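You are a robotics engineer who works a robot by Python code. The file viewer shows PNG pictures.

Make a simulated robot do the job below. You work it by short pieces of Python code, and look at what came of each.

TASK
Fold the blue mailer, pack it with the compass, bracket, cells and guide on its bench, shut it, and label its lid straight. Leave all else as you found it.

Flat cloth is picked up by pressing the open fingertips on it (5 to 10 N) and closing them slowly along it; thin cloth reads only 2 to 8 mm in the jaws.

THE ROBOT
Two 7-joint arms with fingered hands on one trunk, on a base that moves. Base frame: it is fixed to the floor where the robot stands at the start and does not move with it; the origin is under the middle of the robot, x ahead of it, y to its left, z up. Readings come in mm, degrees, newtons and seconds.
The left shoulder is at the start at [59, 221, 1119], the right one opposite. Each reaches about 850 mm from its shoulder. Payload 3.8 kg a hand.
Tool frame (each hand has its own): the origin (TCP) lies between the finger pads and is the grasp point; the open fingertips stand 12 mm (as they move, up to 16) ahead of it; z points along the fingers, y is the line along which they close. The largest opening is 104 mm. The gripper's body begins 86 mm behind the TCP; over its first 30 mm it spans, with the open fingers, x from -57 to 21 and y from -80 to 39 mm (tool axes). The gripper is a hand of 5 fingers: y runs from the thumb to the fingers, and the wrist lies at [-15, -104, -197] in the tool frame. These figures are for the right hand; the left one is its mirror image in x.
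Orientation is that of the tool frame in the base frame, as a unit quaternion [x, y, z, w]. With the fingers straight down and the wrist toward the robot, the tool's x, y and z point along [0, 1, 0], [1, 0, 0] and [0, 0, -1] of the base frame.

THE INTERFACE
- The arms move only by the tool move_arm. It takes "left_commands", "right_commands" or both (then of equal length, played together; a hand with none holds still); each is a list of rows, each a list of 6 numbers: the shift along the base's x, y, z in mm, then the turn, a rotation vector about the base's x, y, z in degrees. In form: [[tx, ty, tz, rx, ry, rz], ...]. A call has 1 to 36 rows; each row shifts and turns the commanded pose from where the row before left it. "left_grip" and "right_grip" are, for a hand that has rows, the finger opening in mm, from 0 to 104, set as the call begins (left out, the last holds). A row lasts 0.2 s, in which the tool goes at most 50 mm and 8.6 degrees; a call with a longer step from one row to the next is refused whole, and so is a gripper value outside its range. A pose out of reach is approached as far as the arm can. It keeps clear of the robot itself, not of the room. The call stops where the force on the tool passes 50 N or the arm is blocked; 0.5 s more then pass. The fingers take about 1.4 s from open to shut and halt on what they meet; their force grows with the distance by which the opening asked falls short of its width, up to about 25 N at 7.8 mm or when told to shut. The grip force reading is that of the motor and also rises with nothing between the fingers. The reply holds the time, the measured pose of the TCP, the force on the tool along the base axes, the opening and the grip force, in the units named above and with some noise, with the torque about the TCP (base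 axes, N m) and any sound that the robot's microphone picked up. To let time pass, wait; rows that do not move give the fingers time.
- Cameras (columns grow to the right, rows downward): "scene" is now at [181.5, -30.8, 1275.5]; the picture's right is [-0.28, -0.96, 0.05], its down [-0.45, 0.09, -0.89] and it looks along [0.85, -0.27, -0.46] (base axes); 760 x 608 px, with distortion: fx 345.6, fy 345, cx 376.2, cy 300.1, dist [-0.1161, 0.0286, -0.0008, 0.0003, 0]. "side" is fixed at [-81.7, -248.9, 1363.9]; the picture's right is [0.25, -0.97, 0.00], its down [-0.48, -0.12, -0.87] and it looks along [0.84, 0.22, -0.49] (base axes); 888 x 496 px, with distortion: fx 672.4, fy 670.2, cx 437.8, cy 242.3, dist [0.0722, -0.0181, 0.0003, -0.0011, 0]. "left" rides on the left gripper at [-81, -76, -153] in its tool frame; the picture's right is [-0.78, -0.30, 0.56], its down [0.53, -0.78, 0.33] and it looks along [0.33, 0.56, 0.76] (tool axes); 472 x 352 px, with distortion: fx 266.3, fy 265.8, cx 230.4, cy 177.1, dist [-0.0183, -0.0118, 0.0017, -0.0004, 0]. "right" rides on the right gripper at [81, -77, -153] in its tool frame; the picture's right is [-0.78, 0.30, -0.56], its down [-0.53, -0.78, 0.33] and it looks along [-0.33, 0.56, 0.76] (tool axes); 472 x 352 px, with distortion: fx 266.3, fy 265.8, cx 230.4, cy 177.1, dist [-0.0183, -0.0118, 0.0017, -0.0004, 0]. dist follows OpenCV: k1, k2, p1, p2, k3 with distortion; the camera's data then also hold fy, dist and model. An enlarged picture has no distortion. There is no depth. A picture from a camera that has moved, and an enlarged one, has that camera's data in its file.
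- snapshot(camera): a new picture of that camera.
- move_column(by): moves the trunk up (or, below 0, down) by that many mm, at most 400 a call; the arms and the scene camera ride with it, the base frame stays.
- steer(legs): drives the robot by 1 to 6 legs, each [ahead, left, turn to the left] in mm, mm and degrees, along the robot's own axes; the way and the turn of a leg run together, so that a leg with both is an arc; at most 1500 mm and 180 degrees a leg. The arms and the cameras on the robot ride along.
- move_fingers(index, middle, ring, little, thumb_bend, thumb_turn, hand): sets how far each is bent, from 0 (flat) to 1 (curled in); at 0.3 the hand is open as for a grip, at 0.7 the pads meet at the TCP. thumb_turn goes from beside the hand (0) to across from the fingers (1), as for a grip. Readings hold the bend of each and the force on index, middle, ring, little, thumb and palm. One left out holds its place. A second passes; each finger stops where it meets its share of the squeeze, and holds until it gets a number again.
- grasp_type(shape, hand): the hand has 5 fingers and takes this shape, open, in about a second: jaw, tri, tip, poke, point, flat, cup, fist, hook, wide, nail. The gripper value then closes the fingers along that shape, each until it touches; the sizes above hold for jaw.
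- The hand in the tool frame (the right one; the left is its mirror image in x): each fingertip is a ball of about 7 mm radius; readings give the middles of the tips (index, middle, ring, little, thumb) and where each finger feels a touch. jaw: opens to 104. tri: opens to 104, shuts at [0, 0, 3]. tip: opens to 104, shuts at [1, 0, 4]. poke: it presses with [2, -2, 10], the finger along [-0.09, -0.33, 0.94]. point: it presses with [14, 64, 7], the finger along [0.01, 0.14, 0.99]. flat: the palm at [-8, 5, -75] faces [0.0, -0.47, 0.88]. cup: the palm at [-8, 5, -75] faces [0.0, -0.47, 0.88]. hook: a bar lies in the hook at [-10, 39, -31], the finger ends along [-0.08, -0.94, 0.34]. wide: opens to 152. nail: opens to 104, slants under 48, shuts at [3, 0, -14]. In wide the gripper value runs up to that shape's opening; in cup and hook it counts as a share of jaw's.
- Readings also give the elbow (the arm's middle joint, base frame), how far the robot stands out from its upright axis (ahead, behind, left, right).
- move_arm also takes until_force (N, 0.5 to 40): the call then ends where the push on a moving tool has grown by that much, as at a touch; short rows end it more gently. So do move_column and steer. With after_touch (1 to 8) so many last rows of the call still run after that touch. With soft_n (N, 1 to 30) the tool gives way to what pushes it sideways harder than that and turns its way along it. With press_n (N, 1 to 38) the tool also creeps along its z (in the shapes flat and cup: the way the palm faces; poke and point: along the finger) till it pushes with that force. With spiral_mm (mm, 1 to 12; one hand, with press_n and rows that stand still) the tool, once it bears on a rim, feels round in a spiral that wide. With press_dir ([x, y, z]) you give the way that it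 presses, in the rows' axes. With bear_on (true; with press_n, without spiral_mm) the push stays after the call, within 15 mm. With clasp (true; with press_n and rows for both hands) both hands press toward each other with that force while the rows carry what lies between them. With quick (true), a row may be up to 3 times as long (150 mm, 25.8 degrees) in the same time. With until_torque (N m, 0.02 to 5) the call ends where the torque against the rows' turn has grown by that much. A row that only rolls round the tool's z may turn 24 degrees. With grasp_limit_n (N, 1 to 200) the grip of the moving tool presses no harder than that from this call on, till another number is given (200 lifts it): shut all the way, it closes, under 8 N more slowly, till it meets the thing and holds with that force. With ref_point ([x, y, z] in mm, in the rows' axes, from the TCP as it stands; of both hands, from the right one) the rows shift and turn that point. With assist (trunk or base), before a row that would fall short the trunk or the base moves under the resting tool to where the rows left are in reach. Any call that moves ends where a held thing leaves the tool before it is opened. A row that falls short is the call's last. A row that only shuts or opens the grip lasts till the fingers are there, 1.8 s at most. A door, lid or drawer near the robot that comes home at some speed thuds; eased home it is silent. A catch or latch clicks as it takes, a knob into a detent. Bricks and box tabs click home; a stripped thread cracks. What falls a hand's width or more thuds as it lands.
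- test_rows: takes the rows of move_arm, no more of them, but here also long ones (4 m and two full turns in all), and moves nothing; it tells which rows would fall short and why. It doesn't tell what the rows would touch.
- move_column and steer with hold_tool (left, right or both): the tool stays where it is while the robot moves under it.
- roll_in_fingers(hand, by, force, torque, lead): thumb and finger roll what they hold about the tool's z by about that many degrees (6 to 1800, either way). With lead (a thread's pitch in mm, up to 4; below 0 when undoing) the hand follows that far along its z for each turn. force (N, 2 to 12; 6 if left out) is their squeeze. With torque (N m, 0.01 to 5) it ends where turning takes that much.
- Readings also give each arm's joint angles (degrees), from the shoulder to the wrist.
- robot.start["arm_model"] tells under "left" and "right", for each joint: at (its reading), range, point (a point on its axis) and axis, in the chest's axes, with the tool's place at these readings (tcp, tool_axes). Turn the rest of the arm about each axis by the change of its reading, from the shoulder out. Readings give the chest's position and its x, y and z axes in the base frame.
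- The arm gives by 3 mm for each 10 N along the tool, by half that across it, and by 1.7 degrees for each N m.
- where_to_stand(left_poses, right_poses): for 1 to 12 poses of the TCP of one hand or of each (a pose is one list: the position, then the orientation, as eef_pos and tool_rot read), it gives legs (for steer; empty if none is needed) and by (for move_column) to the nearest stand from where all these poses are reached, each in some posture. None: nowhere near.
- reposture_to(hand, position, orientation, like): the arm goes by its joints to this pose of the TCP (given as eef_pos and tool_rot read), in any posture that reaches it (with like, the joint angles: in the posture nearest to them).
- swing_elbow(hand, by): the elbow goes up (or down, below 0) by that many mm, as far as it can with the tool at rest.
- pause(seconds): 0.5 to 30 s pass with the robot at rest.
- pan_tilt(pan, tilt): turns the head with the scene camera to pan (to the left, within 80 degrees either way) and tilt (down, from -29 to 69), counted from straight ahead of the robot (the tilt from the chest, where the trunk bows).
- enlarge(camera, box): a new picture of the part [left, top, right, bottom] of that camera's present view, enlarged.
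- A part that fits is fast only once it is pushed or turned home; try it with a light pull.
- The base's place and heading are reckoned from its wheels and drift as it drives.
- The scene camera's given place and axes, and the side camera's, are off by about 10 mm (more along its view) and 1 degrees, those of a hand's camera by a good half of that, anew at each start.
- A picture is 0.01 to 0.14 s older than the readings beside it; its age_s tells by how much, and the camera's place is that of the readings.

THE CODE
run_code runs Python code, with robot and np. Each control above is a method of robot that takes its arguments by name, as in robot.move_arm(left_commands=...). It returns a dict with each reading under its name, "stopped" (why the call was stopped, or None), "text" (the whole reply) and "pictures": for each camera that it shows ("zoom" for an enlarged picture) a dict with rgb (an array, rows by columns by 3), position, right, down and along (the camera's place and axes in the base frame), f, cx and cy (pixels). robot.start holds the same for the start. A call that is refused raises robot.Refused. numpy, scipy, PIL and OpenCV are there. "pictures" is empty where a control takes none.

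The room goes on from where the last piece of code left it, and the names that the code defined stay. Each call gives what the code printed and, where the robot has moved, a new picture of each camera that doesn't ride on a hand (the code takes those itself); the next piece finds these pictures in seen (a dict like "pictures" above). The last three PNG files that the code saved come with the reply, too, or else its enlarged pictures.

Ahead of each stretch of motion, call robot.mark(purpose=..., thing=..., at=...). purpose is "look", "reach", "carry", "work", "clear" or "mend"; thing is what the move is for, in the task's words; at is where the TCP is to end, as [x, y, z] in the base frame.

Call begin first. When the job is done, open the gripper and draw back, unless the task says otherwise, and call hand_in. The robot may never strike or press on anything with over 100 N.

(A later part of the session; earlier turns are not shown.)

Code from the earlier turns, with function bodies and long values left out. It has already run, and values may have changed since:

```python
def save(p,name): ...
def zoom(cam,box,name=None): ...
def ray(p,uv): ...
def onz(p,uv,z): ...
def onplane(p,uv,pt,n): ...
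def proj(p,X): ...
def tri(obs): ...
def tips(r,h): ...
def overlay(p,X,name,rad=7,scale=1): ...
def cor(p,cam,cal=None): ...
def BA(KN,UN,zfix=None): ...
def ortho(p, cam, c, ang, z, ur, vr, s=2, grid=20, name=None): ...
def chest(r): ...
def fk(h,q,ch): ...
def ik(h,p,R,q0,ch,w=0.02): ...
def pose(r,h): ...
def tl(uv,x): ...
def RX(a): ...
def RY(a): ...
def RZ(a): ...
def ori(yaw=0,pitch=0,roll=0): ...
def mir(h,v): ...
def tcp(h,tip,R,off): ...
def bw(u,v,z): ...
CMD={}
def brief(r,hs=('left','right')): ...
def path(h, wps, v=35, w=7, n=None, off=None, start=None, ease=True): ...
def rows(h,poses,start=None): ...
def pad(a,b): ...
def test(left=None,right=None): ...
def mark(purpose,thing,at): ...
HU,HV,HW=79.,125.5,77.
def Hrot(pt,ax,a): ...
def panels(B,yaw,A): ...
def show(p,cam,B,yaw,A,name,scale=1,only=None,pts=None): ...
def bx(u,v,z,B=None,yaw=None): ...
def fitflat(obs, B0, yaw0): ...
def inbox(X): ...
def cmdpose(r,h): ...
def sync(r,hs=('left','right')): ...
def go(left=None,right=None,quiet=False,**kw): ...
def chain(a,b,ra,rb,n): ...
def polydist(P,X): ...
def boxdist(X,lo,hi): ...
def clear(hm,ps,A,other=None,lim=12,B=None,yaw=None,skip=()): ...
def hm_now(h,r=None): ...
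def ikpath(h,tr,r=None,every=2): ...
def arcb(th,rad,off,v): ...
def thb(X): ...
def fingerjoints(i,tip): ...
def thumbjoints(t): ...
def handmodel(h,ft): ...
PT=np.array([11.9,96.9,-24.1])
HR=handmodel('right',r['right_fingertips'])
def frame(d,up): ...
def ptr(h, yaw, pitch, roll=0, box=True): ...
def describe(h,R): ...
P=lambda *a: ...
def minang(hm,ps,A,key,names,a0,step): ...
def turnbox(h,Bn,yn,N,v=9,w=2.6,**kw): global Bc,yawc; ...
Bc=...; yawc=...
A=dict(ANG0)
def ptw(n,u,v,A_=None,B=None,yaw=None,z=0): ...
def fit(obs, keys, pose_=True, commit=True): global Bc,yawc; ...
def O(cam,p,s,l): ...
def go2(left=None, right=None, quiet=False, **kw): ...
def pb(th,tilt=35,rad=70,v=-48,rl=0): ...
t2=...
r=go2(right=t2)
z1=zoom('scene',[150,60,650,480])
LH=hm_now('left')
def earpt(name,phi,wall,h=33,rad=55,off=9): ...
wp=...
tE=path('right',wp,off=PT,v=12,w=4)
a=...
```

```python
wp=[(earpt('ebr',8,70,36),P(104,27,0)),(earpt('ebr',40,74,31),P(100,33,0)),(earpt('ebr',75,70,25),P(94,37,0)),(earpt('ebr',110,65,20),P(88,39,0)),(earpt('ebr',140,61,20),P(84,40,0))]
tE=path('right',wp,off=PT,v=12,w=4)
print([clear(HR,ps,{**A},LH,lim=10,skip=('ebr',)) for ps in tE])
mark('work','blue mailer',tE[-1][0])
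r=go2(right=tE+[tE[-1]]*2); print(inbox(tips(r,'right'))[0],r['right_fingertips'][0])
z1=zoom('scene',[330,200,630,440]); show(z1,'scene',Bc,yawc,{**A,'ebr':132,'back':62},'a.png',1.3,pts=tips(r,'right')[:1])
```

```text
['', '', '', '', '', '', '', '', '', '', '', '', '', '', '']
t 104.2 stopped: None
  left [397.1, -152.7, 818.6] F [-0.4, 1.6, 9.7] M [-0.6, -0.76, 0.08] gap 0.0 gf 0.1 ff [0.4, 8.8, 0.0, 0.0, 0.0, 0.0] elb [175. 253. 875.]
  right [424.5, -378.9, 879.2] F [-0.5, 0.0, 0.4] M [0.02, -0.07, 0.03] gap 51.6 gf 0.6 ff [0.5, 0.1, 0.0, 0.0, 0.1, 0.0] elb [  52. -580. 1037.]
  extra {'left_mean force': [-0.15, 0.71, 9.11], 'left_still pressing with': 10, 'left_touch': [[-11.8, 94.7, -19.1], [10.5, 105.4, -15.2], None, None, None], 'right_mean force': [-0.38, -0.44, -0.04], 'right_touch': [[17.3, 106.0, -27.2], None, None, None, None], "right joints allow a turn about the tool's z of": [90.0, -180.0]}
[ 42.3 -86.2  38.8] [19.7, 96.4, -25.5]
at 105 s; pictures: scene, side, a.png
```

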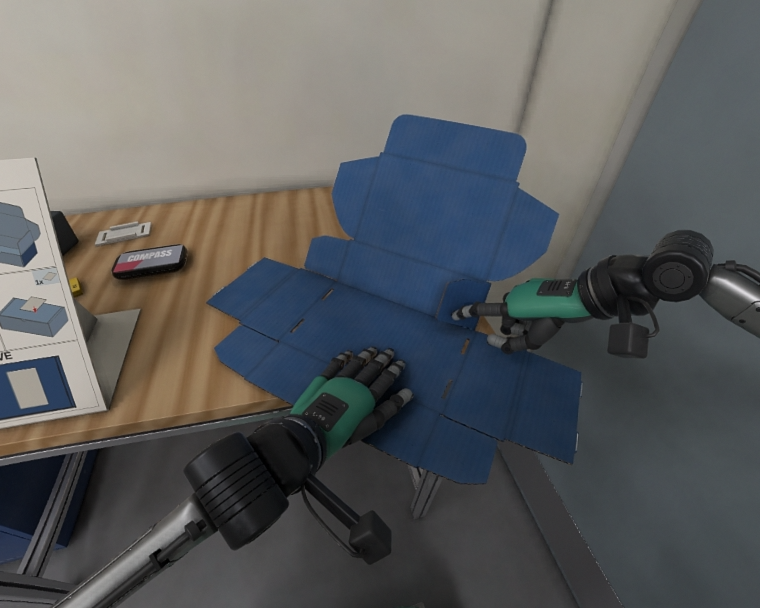

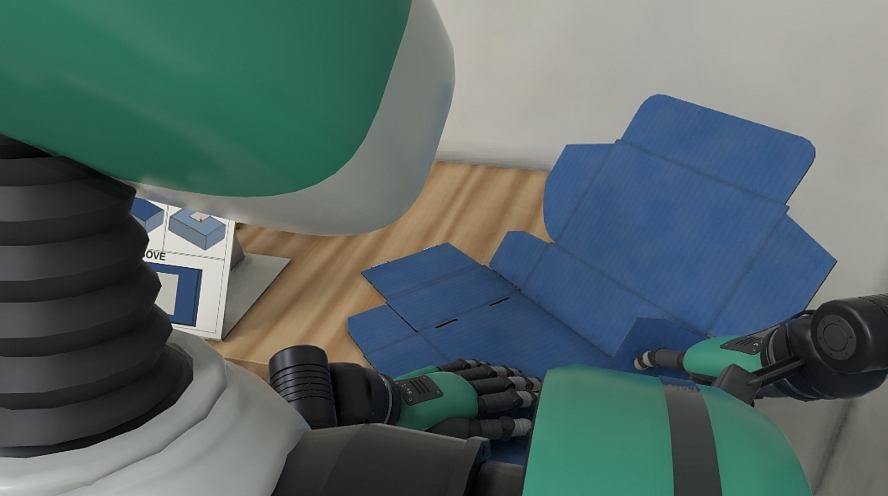

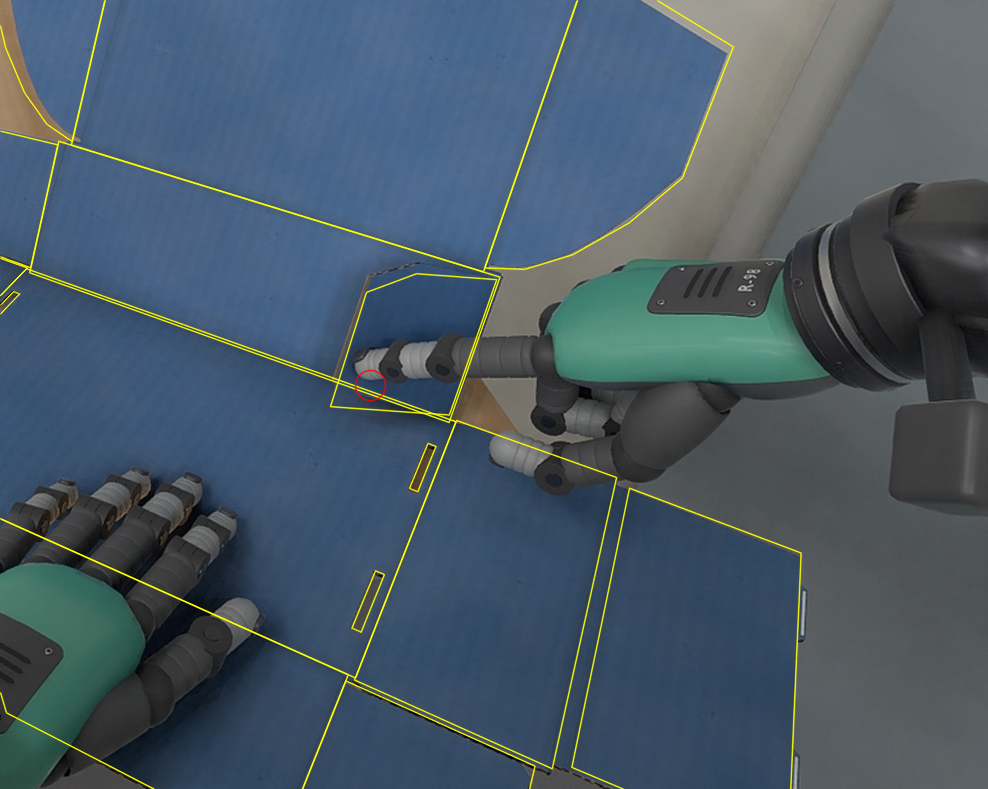

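```python
sync(r,['right']); LH=hm_now('left')
Rh=ori(yawc+90)
wp=[(earpt('ebr',105,64,22),P(88,39,0)),(earpt('ebr',70,67,30),P(92,39,0)),(bx(42,-168,60),P(92,40,0)),(bx(25,-130,125),P(91,43,0)),(bx(-2,20,125),Rh),(bx(-4,52,78),Rh)]
tE=path('right',wp,off=PT,v=28,w=6)
for i,ps in enumerate(tE): print(i,np.round(inbox(ps[0]+ps[1]@PT)),clear(HR,ps,{**A,'ebr':78},LH,lim=14))
test(right=tE); print(inbox(tE[-1][0]))
mark('reach','blue mailer',tE[-1][0])
r=go2(right=tE,quiet=True)
r=robot.move_fingers(index=0.24,thumb_bend=0.17,thumb_turn=1.0,hand='right'); sync(r,['right']); print(r['right_fingertips'],r['right_bend']); print(inbox(tips(r,'right')))
A['ebr']=77
z1=zoom('scene',[250,90,650,440]); show(z1,'scene',Bc,yawc,A,'a.png',1.3,pts=tips(r,'right'))
```

```text
0 [ 44. -97.  40.] ebr:indexP-8
1 [  39. -119.   43.] ebr:indexM-10
2 [  45. -144.   44.] ebr:indexD3
3 [  43. -166.   56.] 
4 [  40. -163.   81.] 
5 [  35. -152.  104.] 
6 [  27. -136.  123.] 
7 [  19. -111.  125.] 
8 [ 13. -86. 125.] 
9 [  9. -60. 125.] 
10 [  5. -34. 125.] 
11 [  1.  -8. 125.] 
12 [ -2.  19. 125.] 
13 [ -4.  38. 109.] 
14 [-4. 47. 89.] 
15 [-4. 52. 78.] 
16 rows: every row is in reach
right fingertips at the last pose, as now bent (base frame): [[536.0, -166.0, 938.0], [492.0, -260.0, 975.0], [501.0, -272.0, 980.0], [510.0, -280.0, 985.0], [496.0, -213.0, 944.0]]
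[  7.9 -44.9  53.9]
[[7.2, 68.5, -0.7], [-9.9, -7.1, -56.5], [-24.4, -10.5, -61.8], [-36.8, -10.7, -67.4], [2.5, -62.1, 0.4]] [0.24, 1.0, 1.0, 1.0, 0.35, 0.96]
[[  -0.1   23.7   55.7]
 [  17.   -52.1  111.4]
 [  31.5  -55.5  116.7]
 [  43.9  -55.7  122.3]
 [   4.5 -106.9   54.4]]
at 110 s; pictures: scene, side, a.png
```

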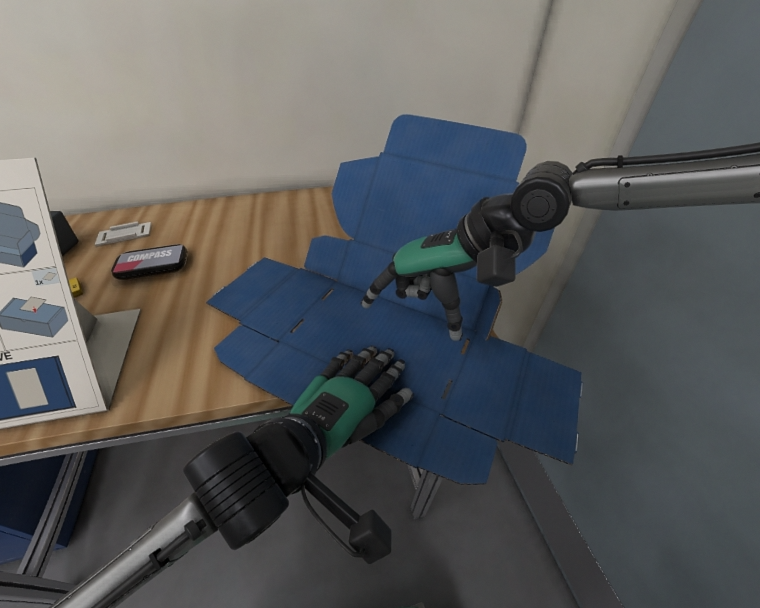

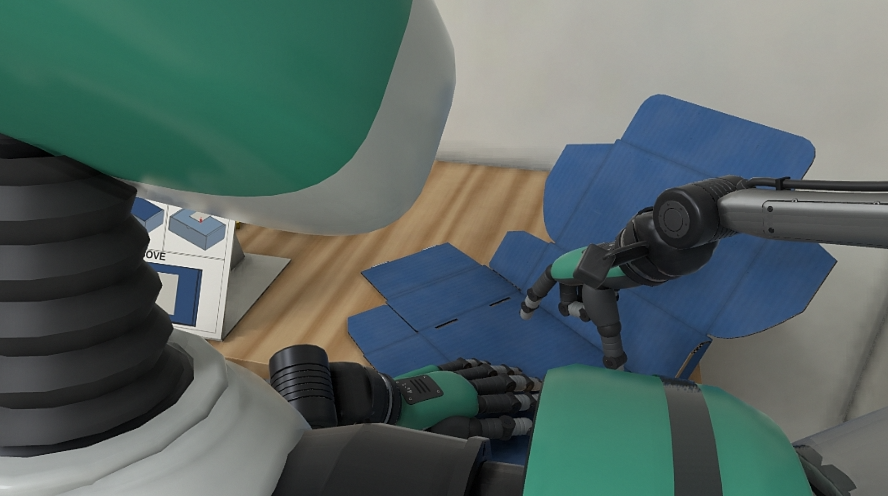

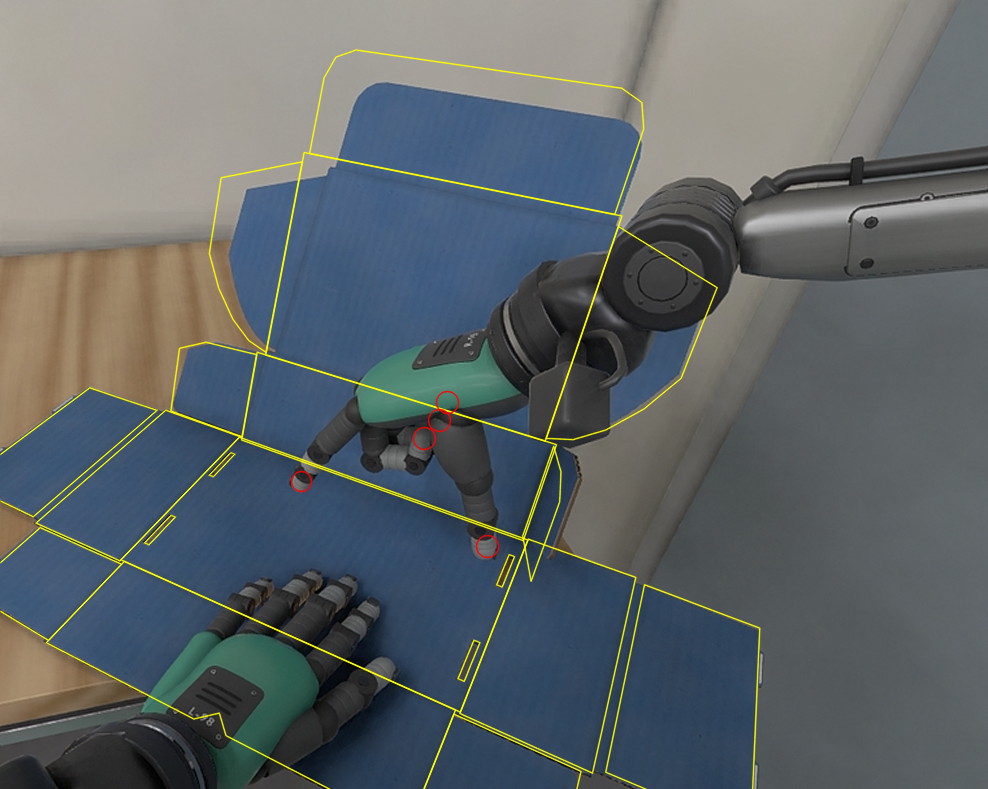

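```python
A.update(back=57,ebr=62)
fit(O('scene',z1,1.3,[(328,169,'lid',309.5,114.5),(246,189,'wl',280,182),(270,350,'back',156,122.5),(581,475,'ebr',139,-197),(565,548,'ebr',82,-197),(505,571,'base',42,-119),(469,662,'base',-42,-119),(222,464,'base',42,119),(160,530,'base',-42,119)])+O('side',seen['side'],1,[(615,139,'lid',309.5,114.5),(788,206,'lid',309.5,-114.5),(567,145,'wl',280,182),(837,261,'wr',280,-182),(509,232,'ebl',139,197)]),['back','lid','ebr'])
tR=path('right',[(bx(10,-38,12),ori(yawc+90))],v=14)
mark('reach','blue mailer',tR[-1][0]-[0,0,6])
r=go2(right=tR); print(r['right_fingertips'],r['right_bend']); print(inbox(tips(r,'right')))
r=go(right=[CMD['right']]*5,press_n=12,press_dir=[0,0,-1],bear_on=True); print(r['right_fingertips'],r['right_bend']); print(inbox(tips(r,'right')))
```

```text
fit [ 512.4 -210.1  863.3] -41.3 {'back': np.float64(49.3), 'lid': np.float64(7.5), 'ebr': np.float64(69.2)} res [ 0.4  0.1  1.3  1.1  0.   2.1  4.2 -3.5 -4.1  3.7  0.4 -0.8  0.  -1.4  0.2 -0.3  0.1 -0.8 -0.5  0.5 -1.   0.9 -1.1 -0.7  0.1 -0.4 -0.2 -0.4]
t 112.0 stopped: None
  left [397.4, -152.8, 818.0] F [0.3, -0.4, 10.6] M [-0.52, -0.7, 0.02] gap 0.0 gf 0.1 ff [0.2, 9.2, 0.2, 0.0, 0.0, 0.1] elb [175. 250. 874.]
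  right [494.5, -243.5, 874.1] F [0.0, 0.1, -0.2] M [0.02, 0.01, -0.01] gap 122.8 gf 0.0 ff [0.0, 0.0, 0.0, 0.0, 0.0, 0.1] elb [ 219. -526. 1217.]
  extra {'left_still pressing with': 10, 'left_touch': [None, [10.3, 104.8, -15.7], None, None, None], "right joints allow a turn about the tool's z of": [0.0, -90.0]}
[[6.6, 66.6, -1.2], [-9.9, -7.1, -56.5], [-24.4, -10.5, -61.8], [-36.8, -10.7, -67.4], [1.4, -70.2, -3.5]] [0.24, 1.0, 1.0, 1.0, 0.22, 0.96]
[[   1.9   29.7   12.1]
 [  18.5  -44.1   67.3]
 [  33.   -47.5   72.6]
 [  45.4  -47.7   78.2]
 [   7.2 -107.1   14.2]]
right off by [  0.6   0.6 -12.9]
t 113.5 stopped: None
  left [395.5, -154.0, 816.7] F [2.1, -1.4, 9.5] M [-0.52, -0.63, 0.02] gap 0.0 gf 0.1 ff [0.5, 8.8, 0.1, 0.1, 0.0, 0.1] elb [175. 252. 875.]
  right [495.4, -244.8, 866.3] F [-0.5, -0.6, 13.0] M [0.1, -0.03, 0.01] gap 123.5 gf 6.4 ff [7.1, 0.1, 0.0, 0.1, 5.8, 0.1] elb [ 223. -523. 1218.]
  extra {'left_mean force': [0.99, -0.3, 9.5], 'left_still pressing with': 10, 'left_touch': [[-12.0, 94.6, -18.5], [11.4, 104.9, -15.7], None, None, None], 'right_mean force': [-0.46, -0.67, 8.35], 'right_still pressing with': 12, 'right_touch': [[7.6, 67.8, 3.0], None, None, None, [1.4, -71.3, 2.8]], "right joints allow a turn about the tool's z of": [0.0, -90.0]}
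[[6.3, 67.5, -1.0], [-9.9, -7.1, -56.5], [-24.4, -10.5, -61.8], [-36.8, -10.7, -67.4], [0.6, -70.9, -3.2]] [0.23, 1.0, 1.0, 1.0, 0.21, 0.96]
[[   3.7   30.2    4.2]
 [  19.9  -44.5   59.5]
 [  34.4  -47.9   64.8]
 [  46.8  -48.1   70.4]
 [   9.5 -108.2    6. ]]
at 114 s; pictures: scene, side
```

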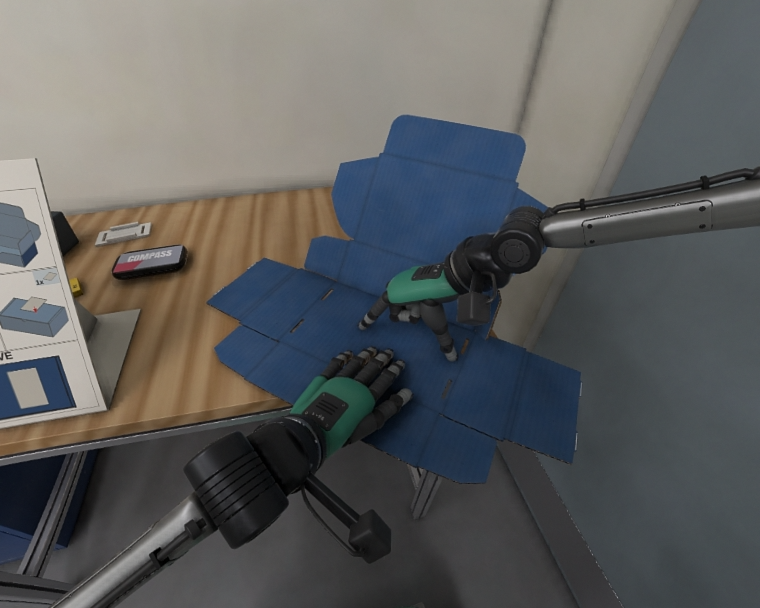

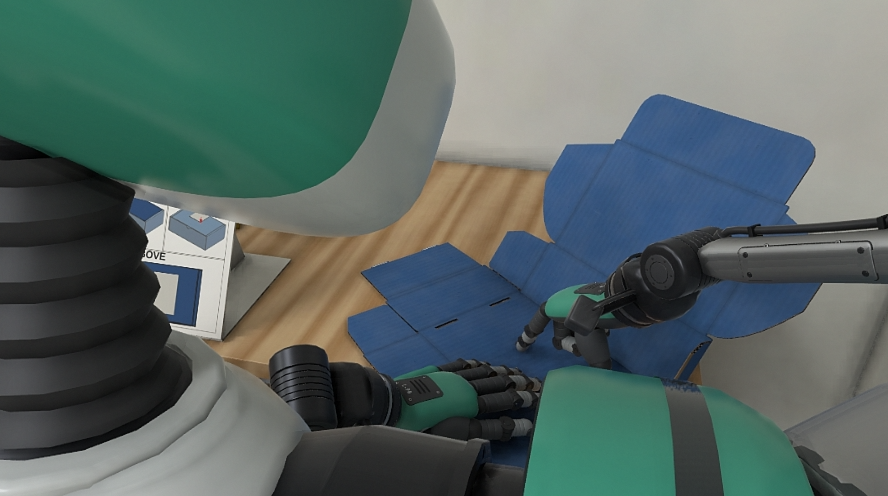

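```python
A.update(back=56,lid=0,ebr=65)
sync(r); RH=hm_now('right'); HL=handmodel('left',[[-10.8,93.1,-21.0],[10.1,105.7,-19.4],[32.3,95.8,-20.0],[53.3,74.9,-35.8],[-53.2,51.3,-46.4]])
MT=np.array([-10,105.7,-19.4])
def arcf(th,rad,off,v):
    t=np.radians(th); return bx(-HU-rad*np.cos(t)-off*np.sin(t),v,-1.5+rad*np.sin(t)-off*np.cos(t))
OL=lambda y,b: ori(yawc+y,b)
m0=CMD['left'][0]+CMD['left'][1]@mir('left',MT); print(inbox(m0))
wp=[(m0+[0,0,26],OL(-3,-15)),(bx(-110,-32,32),OL(-12,-17)),(bx(-176,-38,14),OL(-18,-24)),(bx(-174,-40,-24),OL(-18,-28)),(bx(-134,-40,-29),OL(-18,-28))]
tA=path('left',wp,off=MT,v=24,w=5)
for i,ps in enumerate(tA): print(i,np.round(inbox(ps[0]+ps[1]@mir('left',MT))),clear(HL,ps,A,RH,lim=12))
wp=[(arcf(15,56,9,-40),OL(-17,-27)),(arcf(45,56,9,-38),OL(-15,-22)),(arcf(80,58,9,-35),OL(-12,-14)),(arcf(110,60,9,-32),OL(-10,-6)),(arcf(140,60,9,-30),OL(-10,2))]
tB=path('left',wp,off=MT,v=13,w=4,start=tA[-1]); a=0
for i,ps in enumerate(tB):
    u,v,z=inbox(ps[0]+ps[1]@mir('left',MT)); a0=np.degrees(np.arctan2(z,-HU-u))
    a=minang(HL,ps,A,'front',['front'],max(a,int(a0)),1); print(i,'front',a,clear(HL,ps,{**A,'front':a},RH,lim=12),'|',clear(*RH,{**A,'front':a},lim=12,skip=('base',)))
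test(left=tA+tB); ikpath('left',tA+tB,every=4)
```

```text
[-27.8 -28.4  -2.6]
0 [-28. -28.   7.] base:ringD-1 front:thumb3 table:ringD1
1 [-30. -28.  25.] 
2 [-52. -29.  29.] 
3 [-74. -30.  31.] 
4 [-97. -31.  32.] 
5 [-119.  -33.   32.] 
6 [-141.  -35.   29.] 
7 [-163.  -37.   24.] 
8 [-176.  -38.    9.] 
9 [-175.  -39.  -13.] 
10 [-163.  -41.  -27.] 
11 [-144.  -40.  -29.] 
12 [-134.  -40.  -29.] front:littleM10
0 front 0 front:littleM6 | sr:thumbD10 table:indexD-0
1 front 3 front:middleM1 | sr:thumbD10 table:indexD-0
2 front 13 front:middleM1 | sr:thumbD10 table:indexD-0
3 front 24 front:middleD0 | sr:thumbD10 table:indexD-0
4 front 37 front:middleD0 | sr:thumbD10 table:indexD-0
5 front 50 front:middleD0 | sr:thumbD10 table:indexD-0
6 front 63 front:middleD1 | sr:thumbD10 table:indexD-0
7 front 75 front:middleD0 | sr:thumbD10 table:indexD-0
8 front 88 front:middleD1 | sr:thumbD10 table:indexD-0
9 front 100 front:middleD0 | sr:thumbD10 table:indexD-0
10 front 112 front:middleD0 | sr:thumbD10 table:indexD-0
11 front 124 front:middleD0 | sr:thumbD10 table:indexD-0
12 front 135 front:middleD1 | sr:thumbD10 table:indexD-0
13 front 140 front:middleD0 | sr:thumbD10 table:indexD-0
27 rows: left hand would fall short: row 7, 8 (row 7: joint 4 at its end (1 is at the shoulder); short by 23.0 mm and 3.0 degrees; another posture of the arm reaches the last pose; with assist the robot looks for a place from which the rows are in reach)
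left fingertips at the last pose, as now bent (base frame): [[441.0, -212.0, 909.0], [465.0, -205.0, 903.0], [477.0, -185.0, 907.0], [480.0, -154.0, 922.0], [396.0, -200.0, 932.0]]
   0 [ 33.  26. -57. 128.  13. -67.  28.] 0.0 elb [180. 250. 876.]
   4 [ 30.  43. -52. 141.  27. -60.  22.] 0.8 elb [153. 325. 911.]
   5 [ 34.  51. -55. 141.  34. -52.  21.] 10.3 elb [156. 354. 942.]
   6 [ 39.  60. -62. 141.  39. -40.  20.] 16.2 elb [152. 382. 980.]
   7 [ 42.  68. -69. 141.  39. -26.  19.] 18.4 elb [ 138.  402. 1010.]
   8 [ 29.  70. -64. 141.  25. -18.  23.] 11.8 elb [ 109.  408. 1006.]
   12 [ 24.  58. -62. 133.  15. -21.  24.] 0.0 elb [113. 375. 950.]
   16 [ 27.  59. -60. 141.  18. -31.  27.] 0.0 elb [122. 381. 961.]
   17 [ 33.  59. -62. 141.  25. -35.  26.] 5.5 elb [139. 378. 965.]
   18 [ 41.  57. -64. 141.  31. -41.  27.] 9.7 elb [163. 372. 971.]
   19 [ 49.  54. -67. 141.  35. -48.  30.] 10.3 elb [189. 363. 978.]
   20 [ 56.  51. -69. 141.  37. -56.  34.] 7.3 elb [213. 351. 985.]
   21 [ 59.  47. -69. 141.  37. -63.  37.] 1.0 elb [230. 338. 985.]
   24 [ 68.  35. -68. 130.  49. -76.  36.] 0.0 elb [281. 287. 996.]
   26 [ 71.  31. -69. 125.  52. -79.  34.] 0.0 elb [ 294.  268. 1000.]
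at 114 s; pictures: scene, side
```

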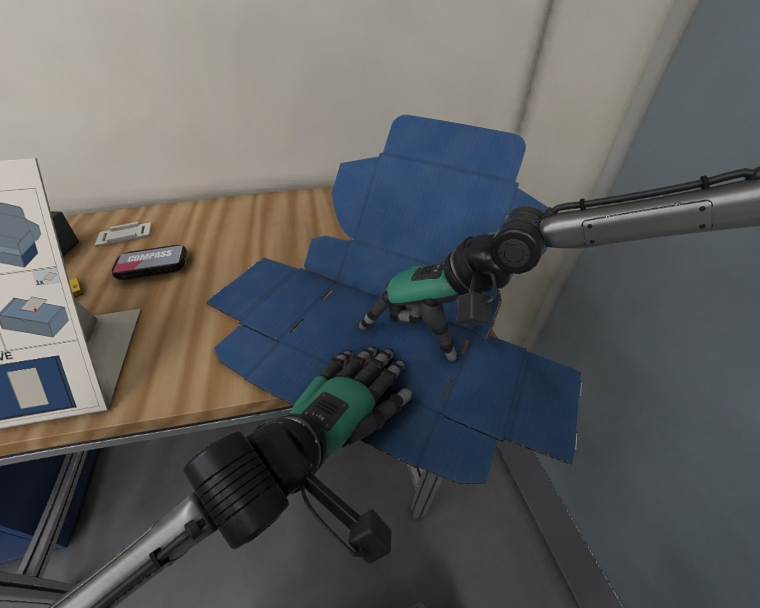

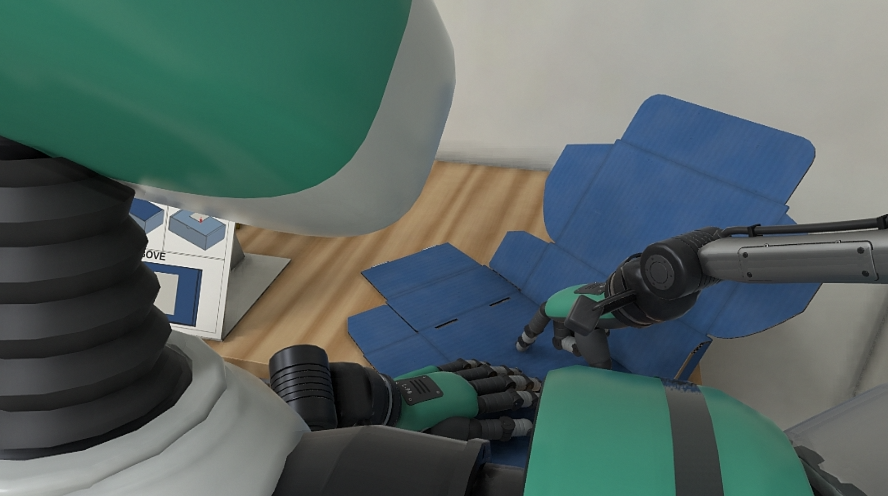

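```python
wp=[(m0+[0,0,26],OL(-3,-16)),(bx(-105,-52,32),OL(-14,-24)),(bx(-174,-68,15),OL(-24,-33)),(bx(-175,-70,-22),OL(-24,-36)),(bx(-134,-68,-26),OL(-24,-36))]
tA=path('left',wp,off=MT,v=24,w=5)
for i,ps in enumerate(tA): print(i,np.round(inbox(ps[0]+ps[1]@mir('left',MT))),clear(HL,ps,A,RH,lim=12))
wp=[(arcf(15,56,9,-66),OL(-23,-35)),(arcf(45,56,9,-60),OL(-21,-31)),(arcf(80,58,9,-52),OL(-17,-23)),(arcf(110,60,9,-45),OL(-13,-12)),(arcf(140,60,9,-40),OL(-10,-2))]
tB=path('left',wp,off=MT,v=13,w=4,start=tA[-1]); a=0
for i,ps in enumerate(tB):
    u,v,z=inbox(ps[0]+ps[1]@mir('left',MT)); a0=np.degrees(np.arctan2(z,-HU-u))
    a=minang(HL,ps,A,'front',['front'],max(a,int(a0)),1); print(i,'front',a,clear(HL,ps,{**A,'front':a},RH,lim=12))
test(left=tA+tB); ikpath('left',tA+tB,every=4)
```

```text
0 [-28. -28.   8.] base:ringD-1 front:thumb3 table:ringD1
1 [-29. -29.  25.] 
2 [-50. -36.  29.] 
3 [-72. -42.  31.] 
4 [-94. -49.  32.] 
5 [-115.  -55.   32.] 
6 [-137.  -60.   29.] 
7 [-159.  -64.   24.] 
8 [-174.  -68.   11.] front:ringD10
9 [-175.  -69.  -12.] 
10 [-163.  -70.  -25.] 
11 [-144.  -69.  -26.] 
12 [-134.  -68.  -26.] front:littleM11
0 front 0 front:littleM6
1 front 3 front:littleM1
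2 front 13 front:middleD0
3 front 26 front:middleD1
4 front 38 front:middleD0
5 front 50 front:middleD0
6 front 62 front:middleD0
7 front 74 front:middleD0
8 front 85 front:middleD0
9 front 95 front:middleD0
10 front 105 front:middleD1
11 front 114 front:middleD0
12 front 125 front:middleD1
13 front 135 front:middleD1
14 front 140 front:middleD0
28 rows: every row is in reach
left fingertips at the last pose, as now bent (base frame): [[435.0, -219.0, 908.0], [459.0, -213.0, 904.0], [471.0, -193.0, 907.0], [473.0, -161.0, 920.0], [388.0, -206.0, 930.0]]
   0 [ 33.  26. -57. 128.  13. -67.  28.] 0.0 elb [179. 250. 876.]
   4 [ 26.  44. -55. 140.  20. -50.  22.] 0.0 elb [137. 328. 907.]
   5 [ 24.  50. -55. 141.  22. -41.  21.] 2.4 elb [125. 352. 926.]
   6 [ 24.  57. -57. 141.  25. -30.  18.] 4.7 elb [116. 375. 950.]
   7 [ 22.  63. -58. 141.  26. -20.  16.] 3.2 elb [104. 391. 971.]
   8 [ 17.  65. -58. 139.  22. -12.  14.] 0.0 elb [ 91. 396. 976.]
   12 [ 24.  55. -66. 126.  23.  -7.  12.] 0.0 elb [116. 365. 938.]
   16 [ 23.  57. -60. 135.  23. -17.  15.] 0.0 elb [114. 373. 947.]
   20 [ 33.  51. -57. 141.  29. -43.  21.] 0.1 elb [153. 353. 940.]
   24 [ 49.  35. -58. 136.  37. -72.  26.] 0.0 elb [229. 290. 933.]
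   27 [ 56.  27. -59. 128.  41. -83.  28.] 0.0 elb [263. 250. 941.]
at 114 s; pictures: scene, side
```

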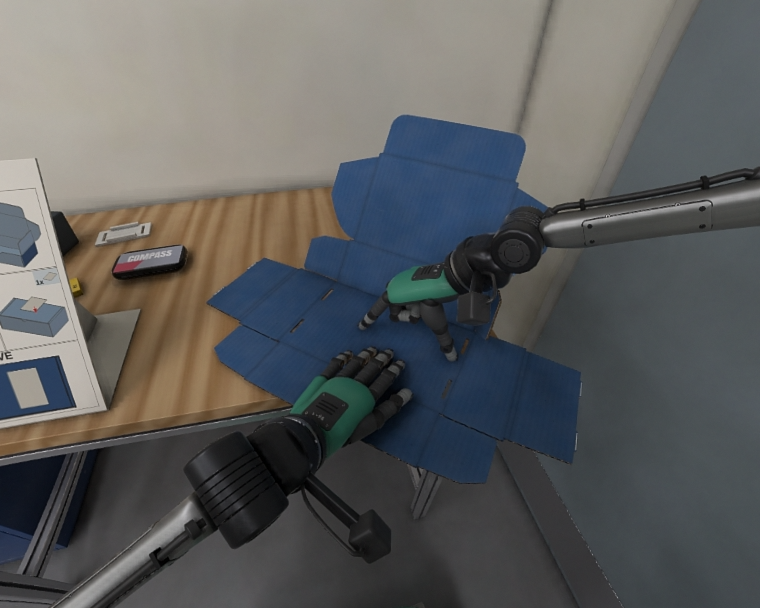

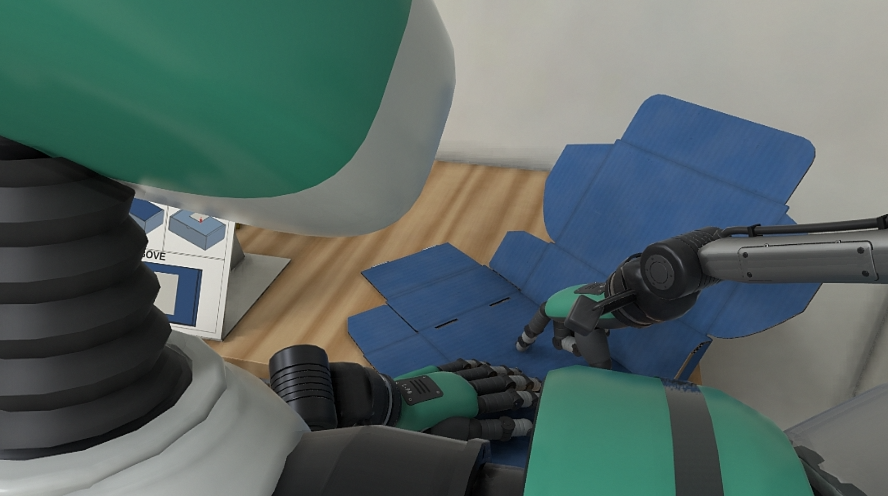

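```python
mark('reach','blue mailer',tA[-1][0])
r=go2(left=tA,quiet=True); sync(r,['left']); print(inbox(tips(r,'left')))
assert not r['stopped'] and np.linalg.norm(inbox(tips(r,'left'))[1]-[-134,-68,-26])<9
tB=path('left',wp,off=MT,v=13,w=4)
mark('work','blue mailer',tB[-1][0])
r=go2(left=tB+[tB[-1]]*2); print(inbox(tips(r,'left')))
A['front']=135
z1=zoom('scene',[170,200,620,500]); show(z1,'scene',Bc,yawc,A,'a.png',1.5,pts=tips(r,'left'))
```

```text
[[-151.8  -82.8  -31.4]
 [-133.9  -67.1  -28.5]
 [-132.7  -42.   -29.9]
 [-147.8  -11.4  -32.9]
 [-204.8  -90.7  -34.6]]
t 120.4 stopped: None
  left [383.0, -136.4, 885.4] F [-0.8, 0.0, 3.2] M [-0.26, -0.26, -0.04] gap 96.2 gf 0.1 ff [0.0, 3.1, 0.0, 0.0, 0.0, 0.1] elb [259. 247. 929.]
  right [497.1, -241.5, 864.9] F [1.8, 3.6, 12.1] M [0.0, 0.06, 0.05] gap 126.9 gf 5.9 ff [5.9, 0.0, 0.0, 0.1, 5.9, 0.1] elb [ 219. -522. 1218.]
  extra {'left_mean force': [-1.51, 0.35, 2.6], 'left_touch': [None, [14.1, 115.6, -21.2], None, None, None], 'right_mean force': [1.81, 3.36, 10.77], 'right_still pressing with': 12, 'right_touch': [[6.9, 68.9, 2.1], None, None, None, [-1.7, -70.9, 1.5]], "left joints allow a turn about the tool's z of": [210.0, -50.0]}
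[[-54.8 -58.5  50.3]
 [-37.7 -37.3  50.6]
 [-45.  -14.5  51.6]
 [-64.4  11.1  63.3]
 [-99.2 -79.7  71.7]]
at 120 s; pictures: scene, side, a.png
```

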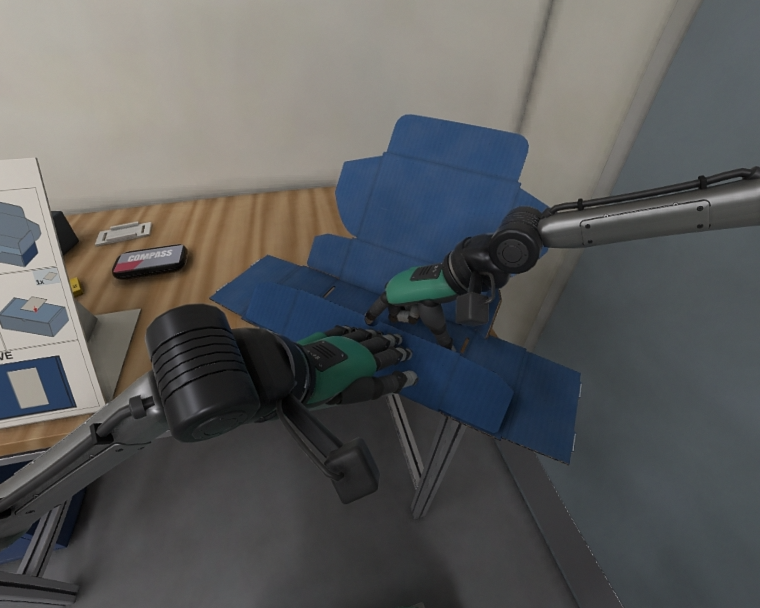

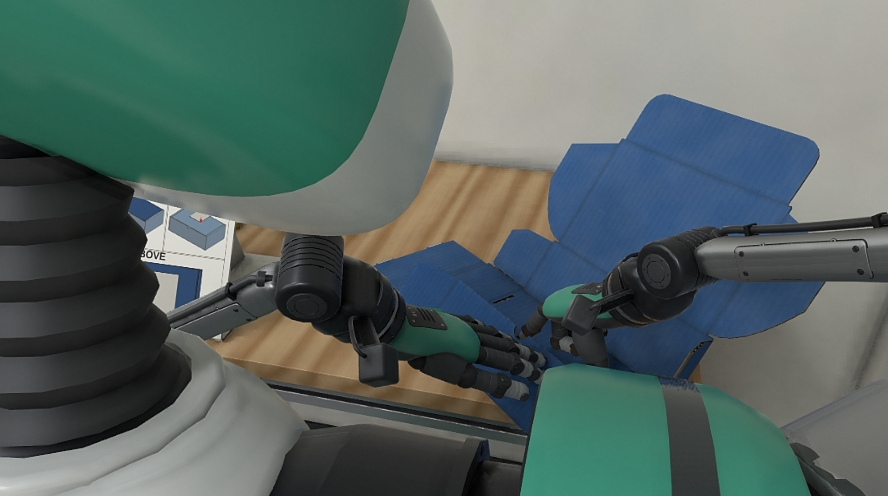

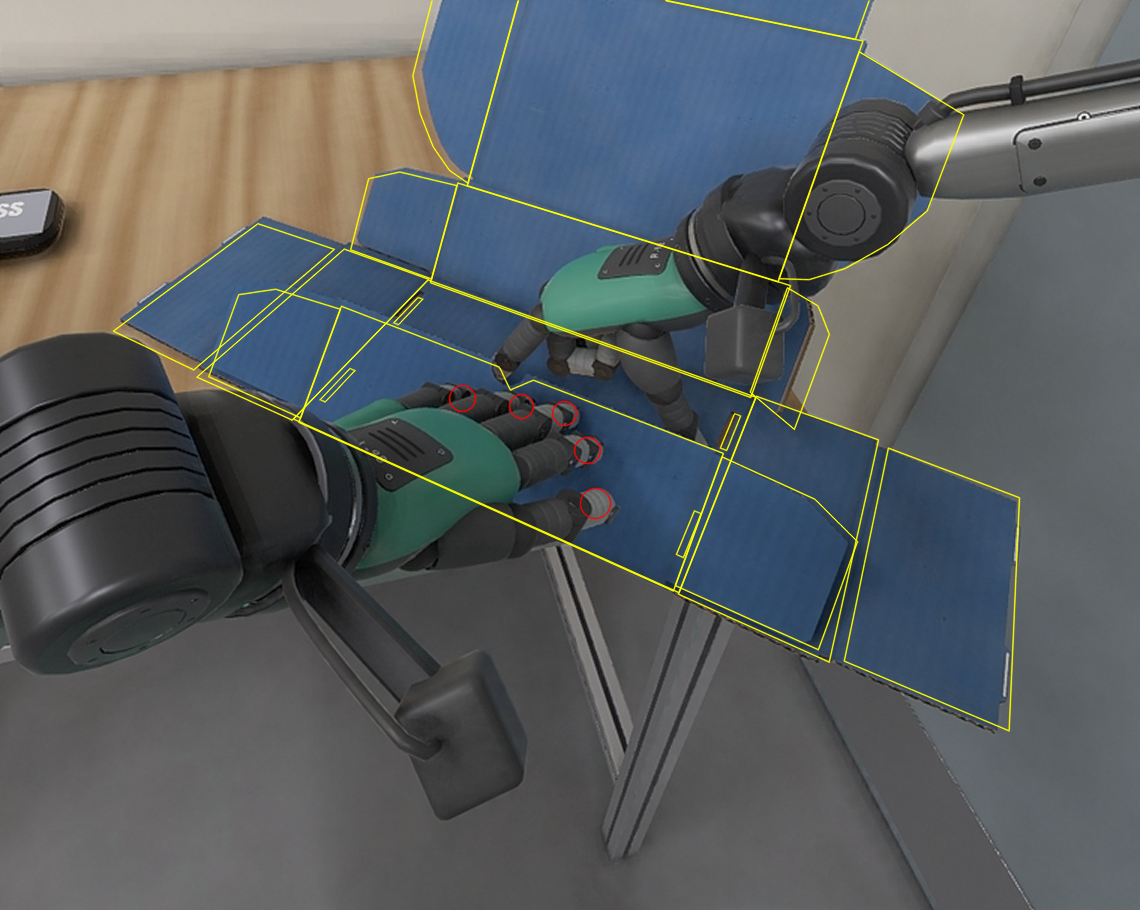

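```python
sync(r,['left']); RH=hm_now('right')
PL=lambda *a: ptr('left',*a)
print(describe('left',CMD['left'][1]))
wp=[(arcf(108,60,10,-30),OL(-12,-6)),(arcf(78,62,12,0),OL(-16,-6)),(bx(-140,70,58),OL(-22,-5)),(bx(-138,172,50),PL(-28,38,0))]
tA=path('left',wp,off=MT,v=24,w=5)
for i,ps in enumerate(tA):
    u,v,z=inbox(ps[0]+ps[1]@mir('left',MT)); print(i,np.round([u,v,z]),clear(HL,ps,{**A,'front':max(65,np.degrees(np.arctan2(z,-HU-u))+10)},RH,lim=12))
test(left=tA); ikpath('left',tA,every=4)
```

```text
[-17.  37.   3.]
0 [-49. -38.  50.] front:middleD3
1 [-66. -33.  58.] front:middleD2
2 [-84. -19.  58.] front:middleD2
3 [-100.   -4.   57.] front:middleD2
4 [-114.   14.   57.] front:middleD3
5 [-125.   34.   57.] front:middleD9
6 [-134.   55.   58.] 
7 [-142.   76.   58.] 
8 [-146.   98.   57.] 
9 [-146.  121.   55.] 
10 [-144.  143.   53.] 
11 [-141.  162.   51.] 
12 [-138.  172.   50.] 
13 rows: every row is in reach
left fingertips at the last pose, as now bent (base frame): [[499.0, 7.0, 916.0], [526.0, 6.0, 916.0], [541.0, 25.0, 918.0], [550.0, 55.0, 932.0], [456.0, 31.0, 937.0]]
   0 [ 52.  28. -57. 130.  40. -83.  26.] 0.0 elb [251. 258. 931.]
   4 [ 44.  49. -44. 138.  58. -70.  11.] 0.0 elb [191. 353. 962.]
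   8 [ 41.  63. -34. 130.  80. -65. -13.] 0.0 elb [ 155.  396. 1005.]
   12 [ 46.  60. -34. 117.  84. -70. -25.] 0.0 elb [ 171.  390. 1007.]
at 120 s; pictures: scene, side
```

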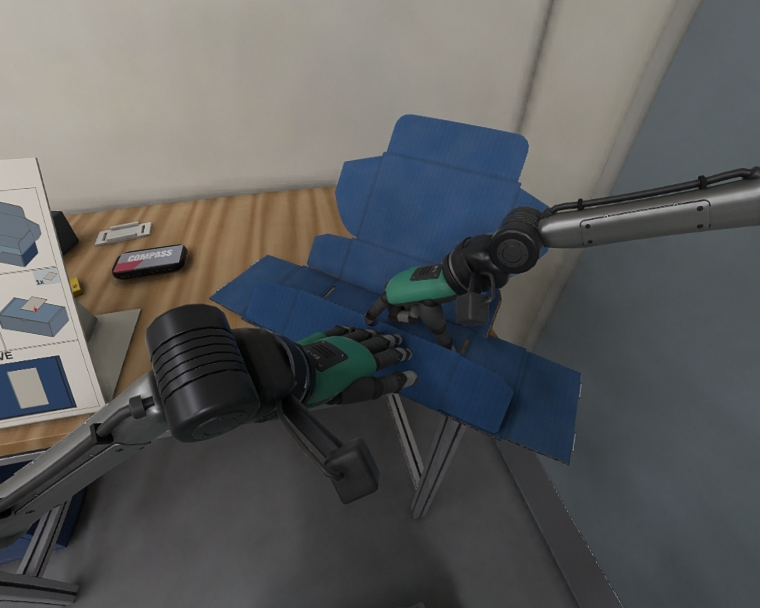

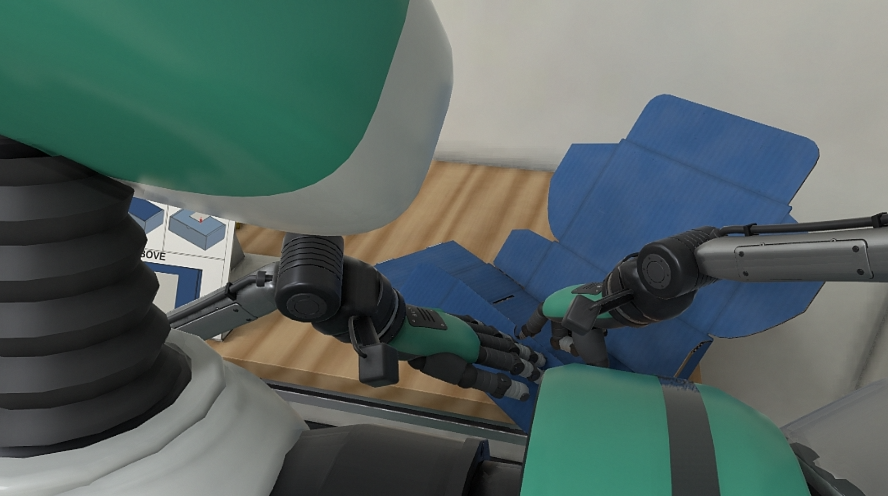

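```python
mark('reach','blue mailer',tA[-1][0])
r=go2(left=tA,quiet=True)
r=robot.move_fingers(index=0.04,middle=1.0,ring=1.0,little=1.0,thumb_bend=1.0,thumb_turn=0.7,hand='left'); sync(r,['left']); brief(r); print(r['left_fingertips'],r['left_bend']); print(inbox(tips(r,'left')))
A['front']=72
z1=zoom('scene',[170,200,620,500]); show(z1,'scene',Bc,yawc,A,'a.png',1.5,pts=tips(r,'left'))
```

```text
t 125.2 stopped: None
  left [471.2, 100.3, 890.7] F [0.6, -0.1, 0.0] M [0.01, 0.0, 0.03] gap 48.8 gf 0.0 ff [0.0, 0.0, 0.0, 0.0, 0.0, 0.0] elb [ 173.  389. 1012.]
  right [497.5, -241.5, 864.8] F [1.6, 4.2, 12.9] M [0.01, 0.01, 0.07] gap 126.9 gf 6.1 ff [6.6, 0.0, 0.1, 0.0, 6.2, 0.0] elb [ 219. -522. 1218.]
  extra {'left_mean force': [-0.13, 0.26, -0.15], 'right_mean force': [1.1, 3.51, 12.59], 'right_still pressing with': 12, 'right_touch': [[8.2, 69.6, 3.0], None, None, None, [-0.9, -71.5, 1.8]]}
[[-11.7, 92.5, -18.9], [10.6, 55.5, 9.0], [32.9, 48.8, 3.1], [60.6, 40.8, -16.1], [-37.1, 40.1, -45.8]] [0.04, 0.31, 0.37, 0.44, 1.0, 0.24]
[[-156.3  157.5   46.9]
 [-180.4  193.9   19.7]
 [-177.8  216.8   26.6]
 [-174.6  244.5   47.1]
 [-215.3  154.2   71.8]]
at 125 s; pictures: scene, side, a.png
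```

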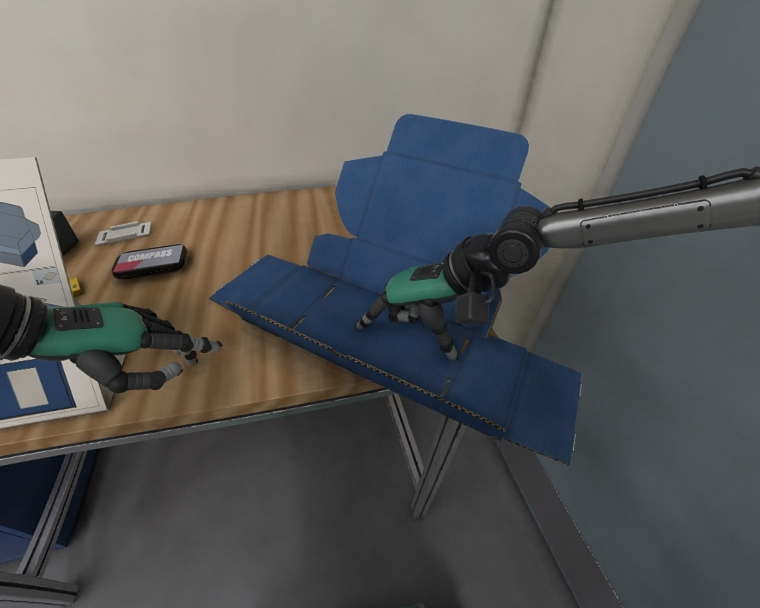

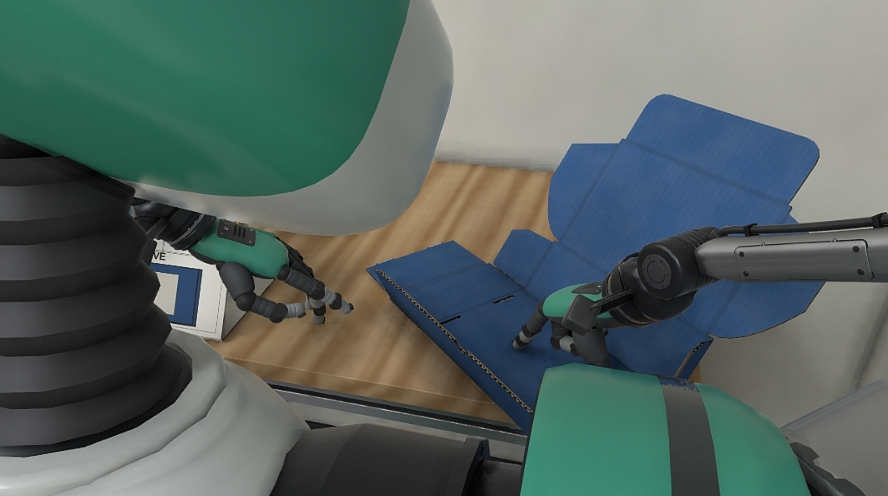

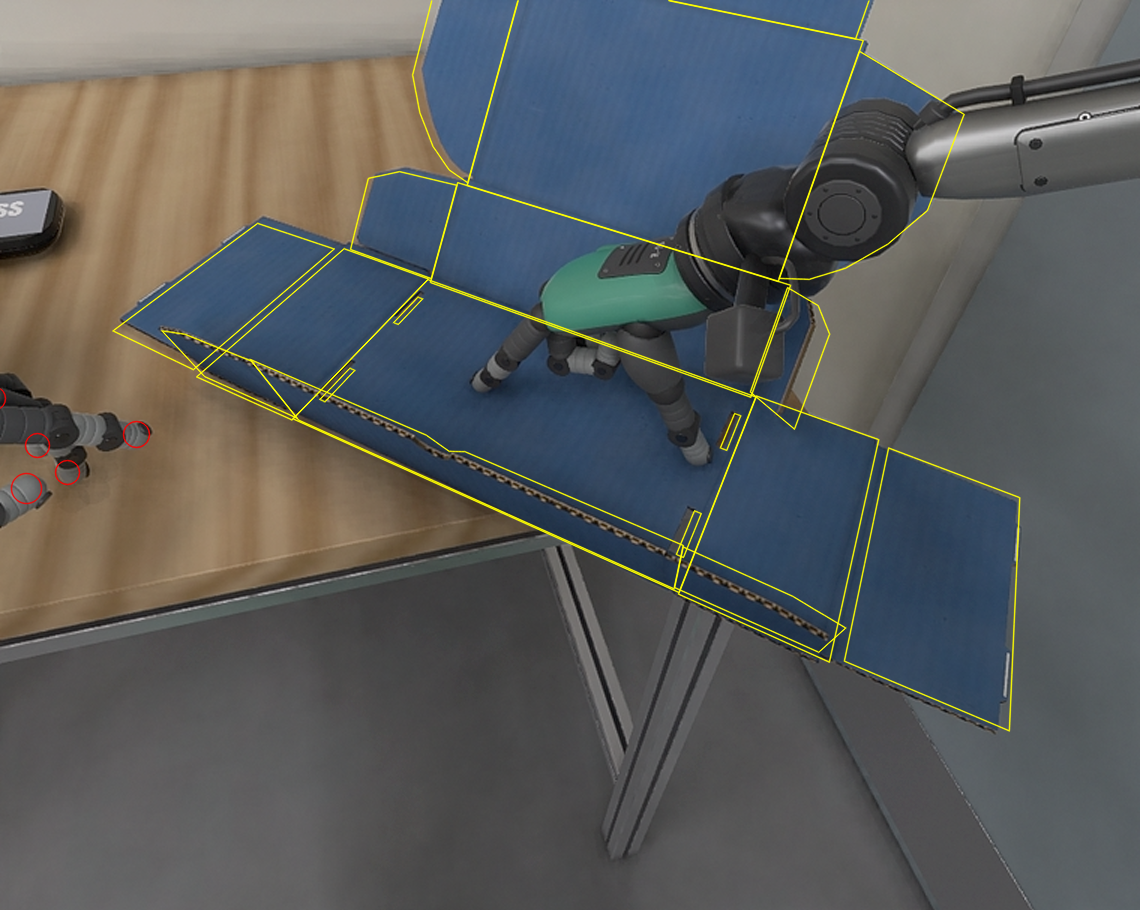

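```python
fit(O('scene',z1,1.5,[(728,430,'base',42,-119),(262,217,'il',74,284),(120,320,'il',-74,284),(162,329,'efl',-139,197),(826,634,'efr',-139,-197),(440,453,'front',-146,0),(372,177,'ebl',139,197),(814,319,'ebr',139,-197),(784,402,'ebr',82,-197)])+O('side',seen['side'],1,[(454,240,'il',74,284),(367,268,'il',-74,284),(376,270,'efl',-139,197),(503,299,'base',42,119),(513,230,'ebl',139,197)]),['front','back','ebr'])
r=robot.pause(seconds=0.8); sync(r,['left']); print(r['left_fingertips'],r['left_bend'])
```

```text
fit [ 517.8 -211.2  863.3] -42.4 {'front': np.float64(66.2), 'back': np.float64(50.2), 'ebr': np.float64(71.4)} res [ 0.1 -1.8  1.8 -1.  -0.1 -0.5 -1.  -1.2  1.6 -0.1 -0.7 -0.5  4.4 -2.8  1.4 -2.8 -1.7  4.  -2.3  0.  -3.6  1.3 -1.6  0.   0.6  0.7  0.1 -0.5]
[[-11.7, 92.5, -18.9], [9.3, 17.4, 5.0], [28.8, 10.8, -1.0], [50.1, 12.0, -16.6], [-32.4, 36.8, -40.1]] [0.04, 0.62, 0.68, 0.68, 1.0, 0.35]
at 126 s; pictures: scene, side
```

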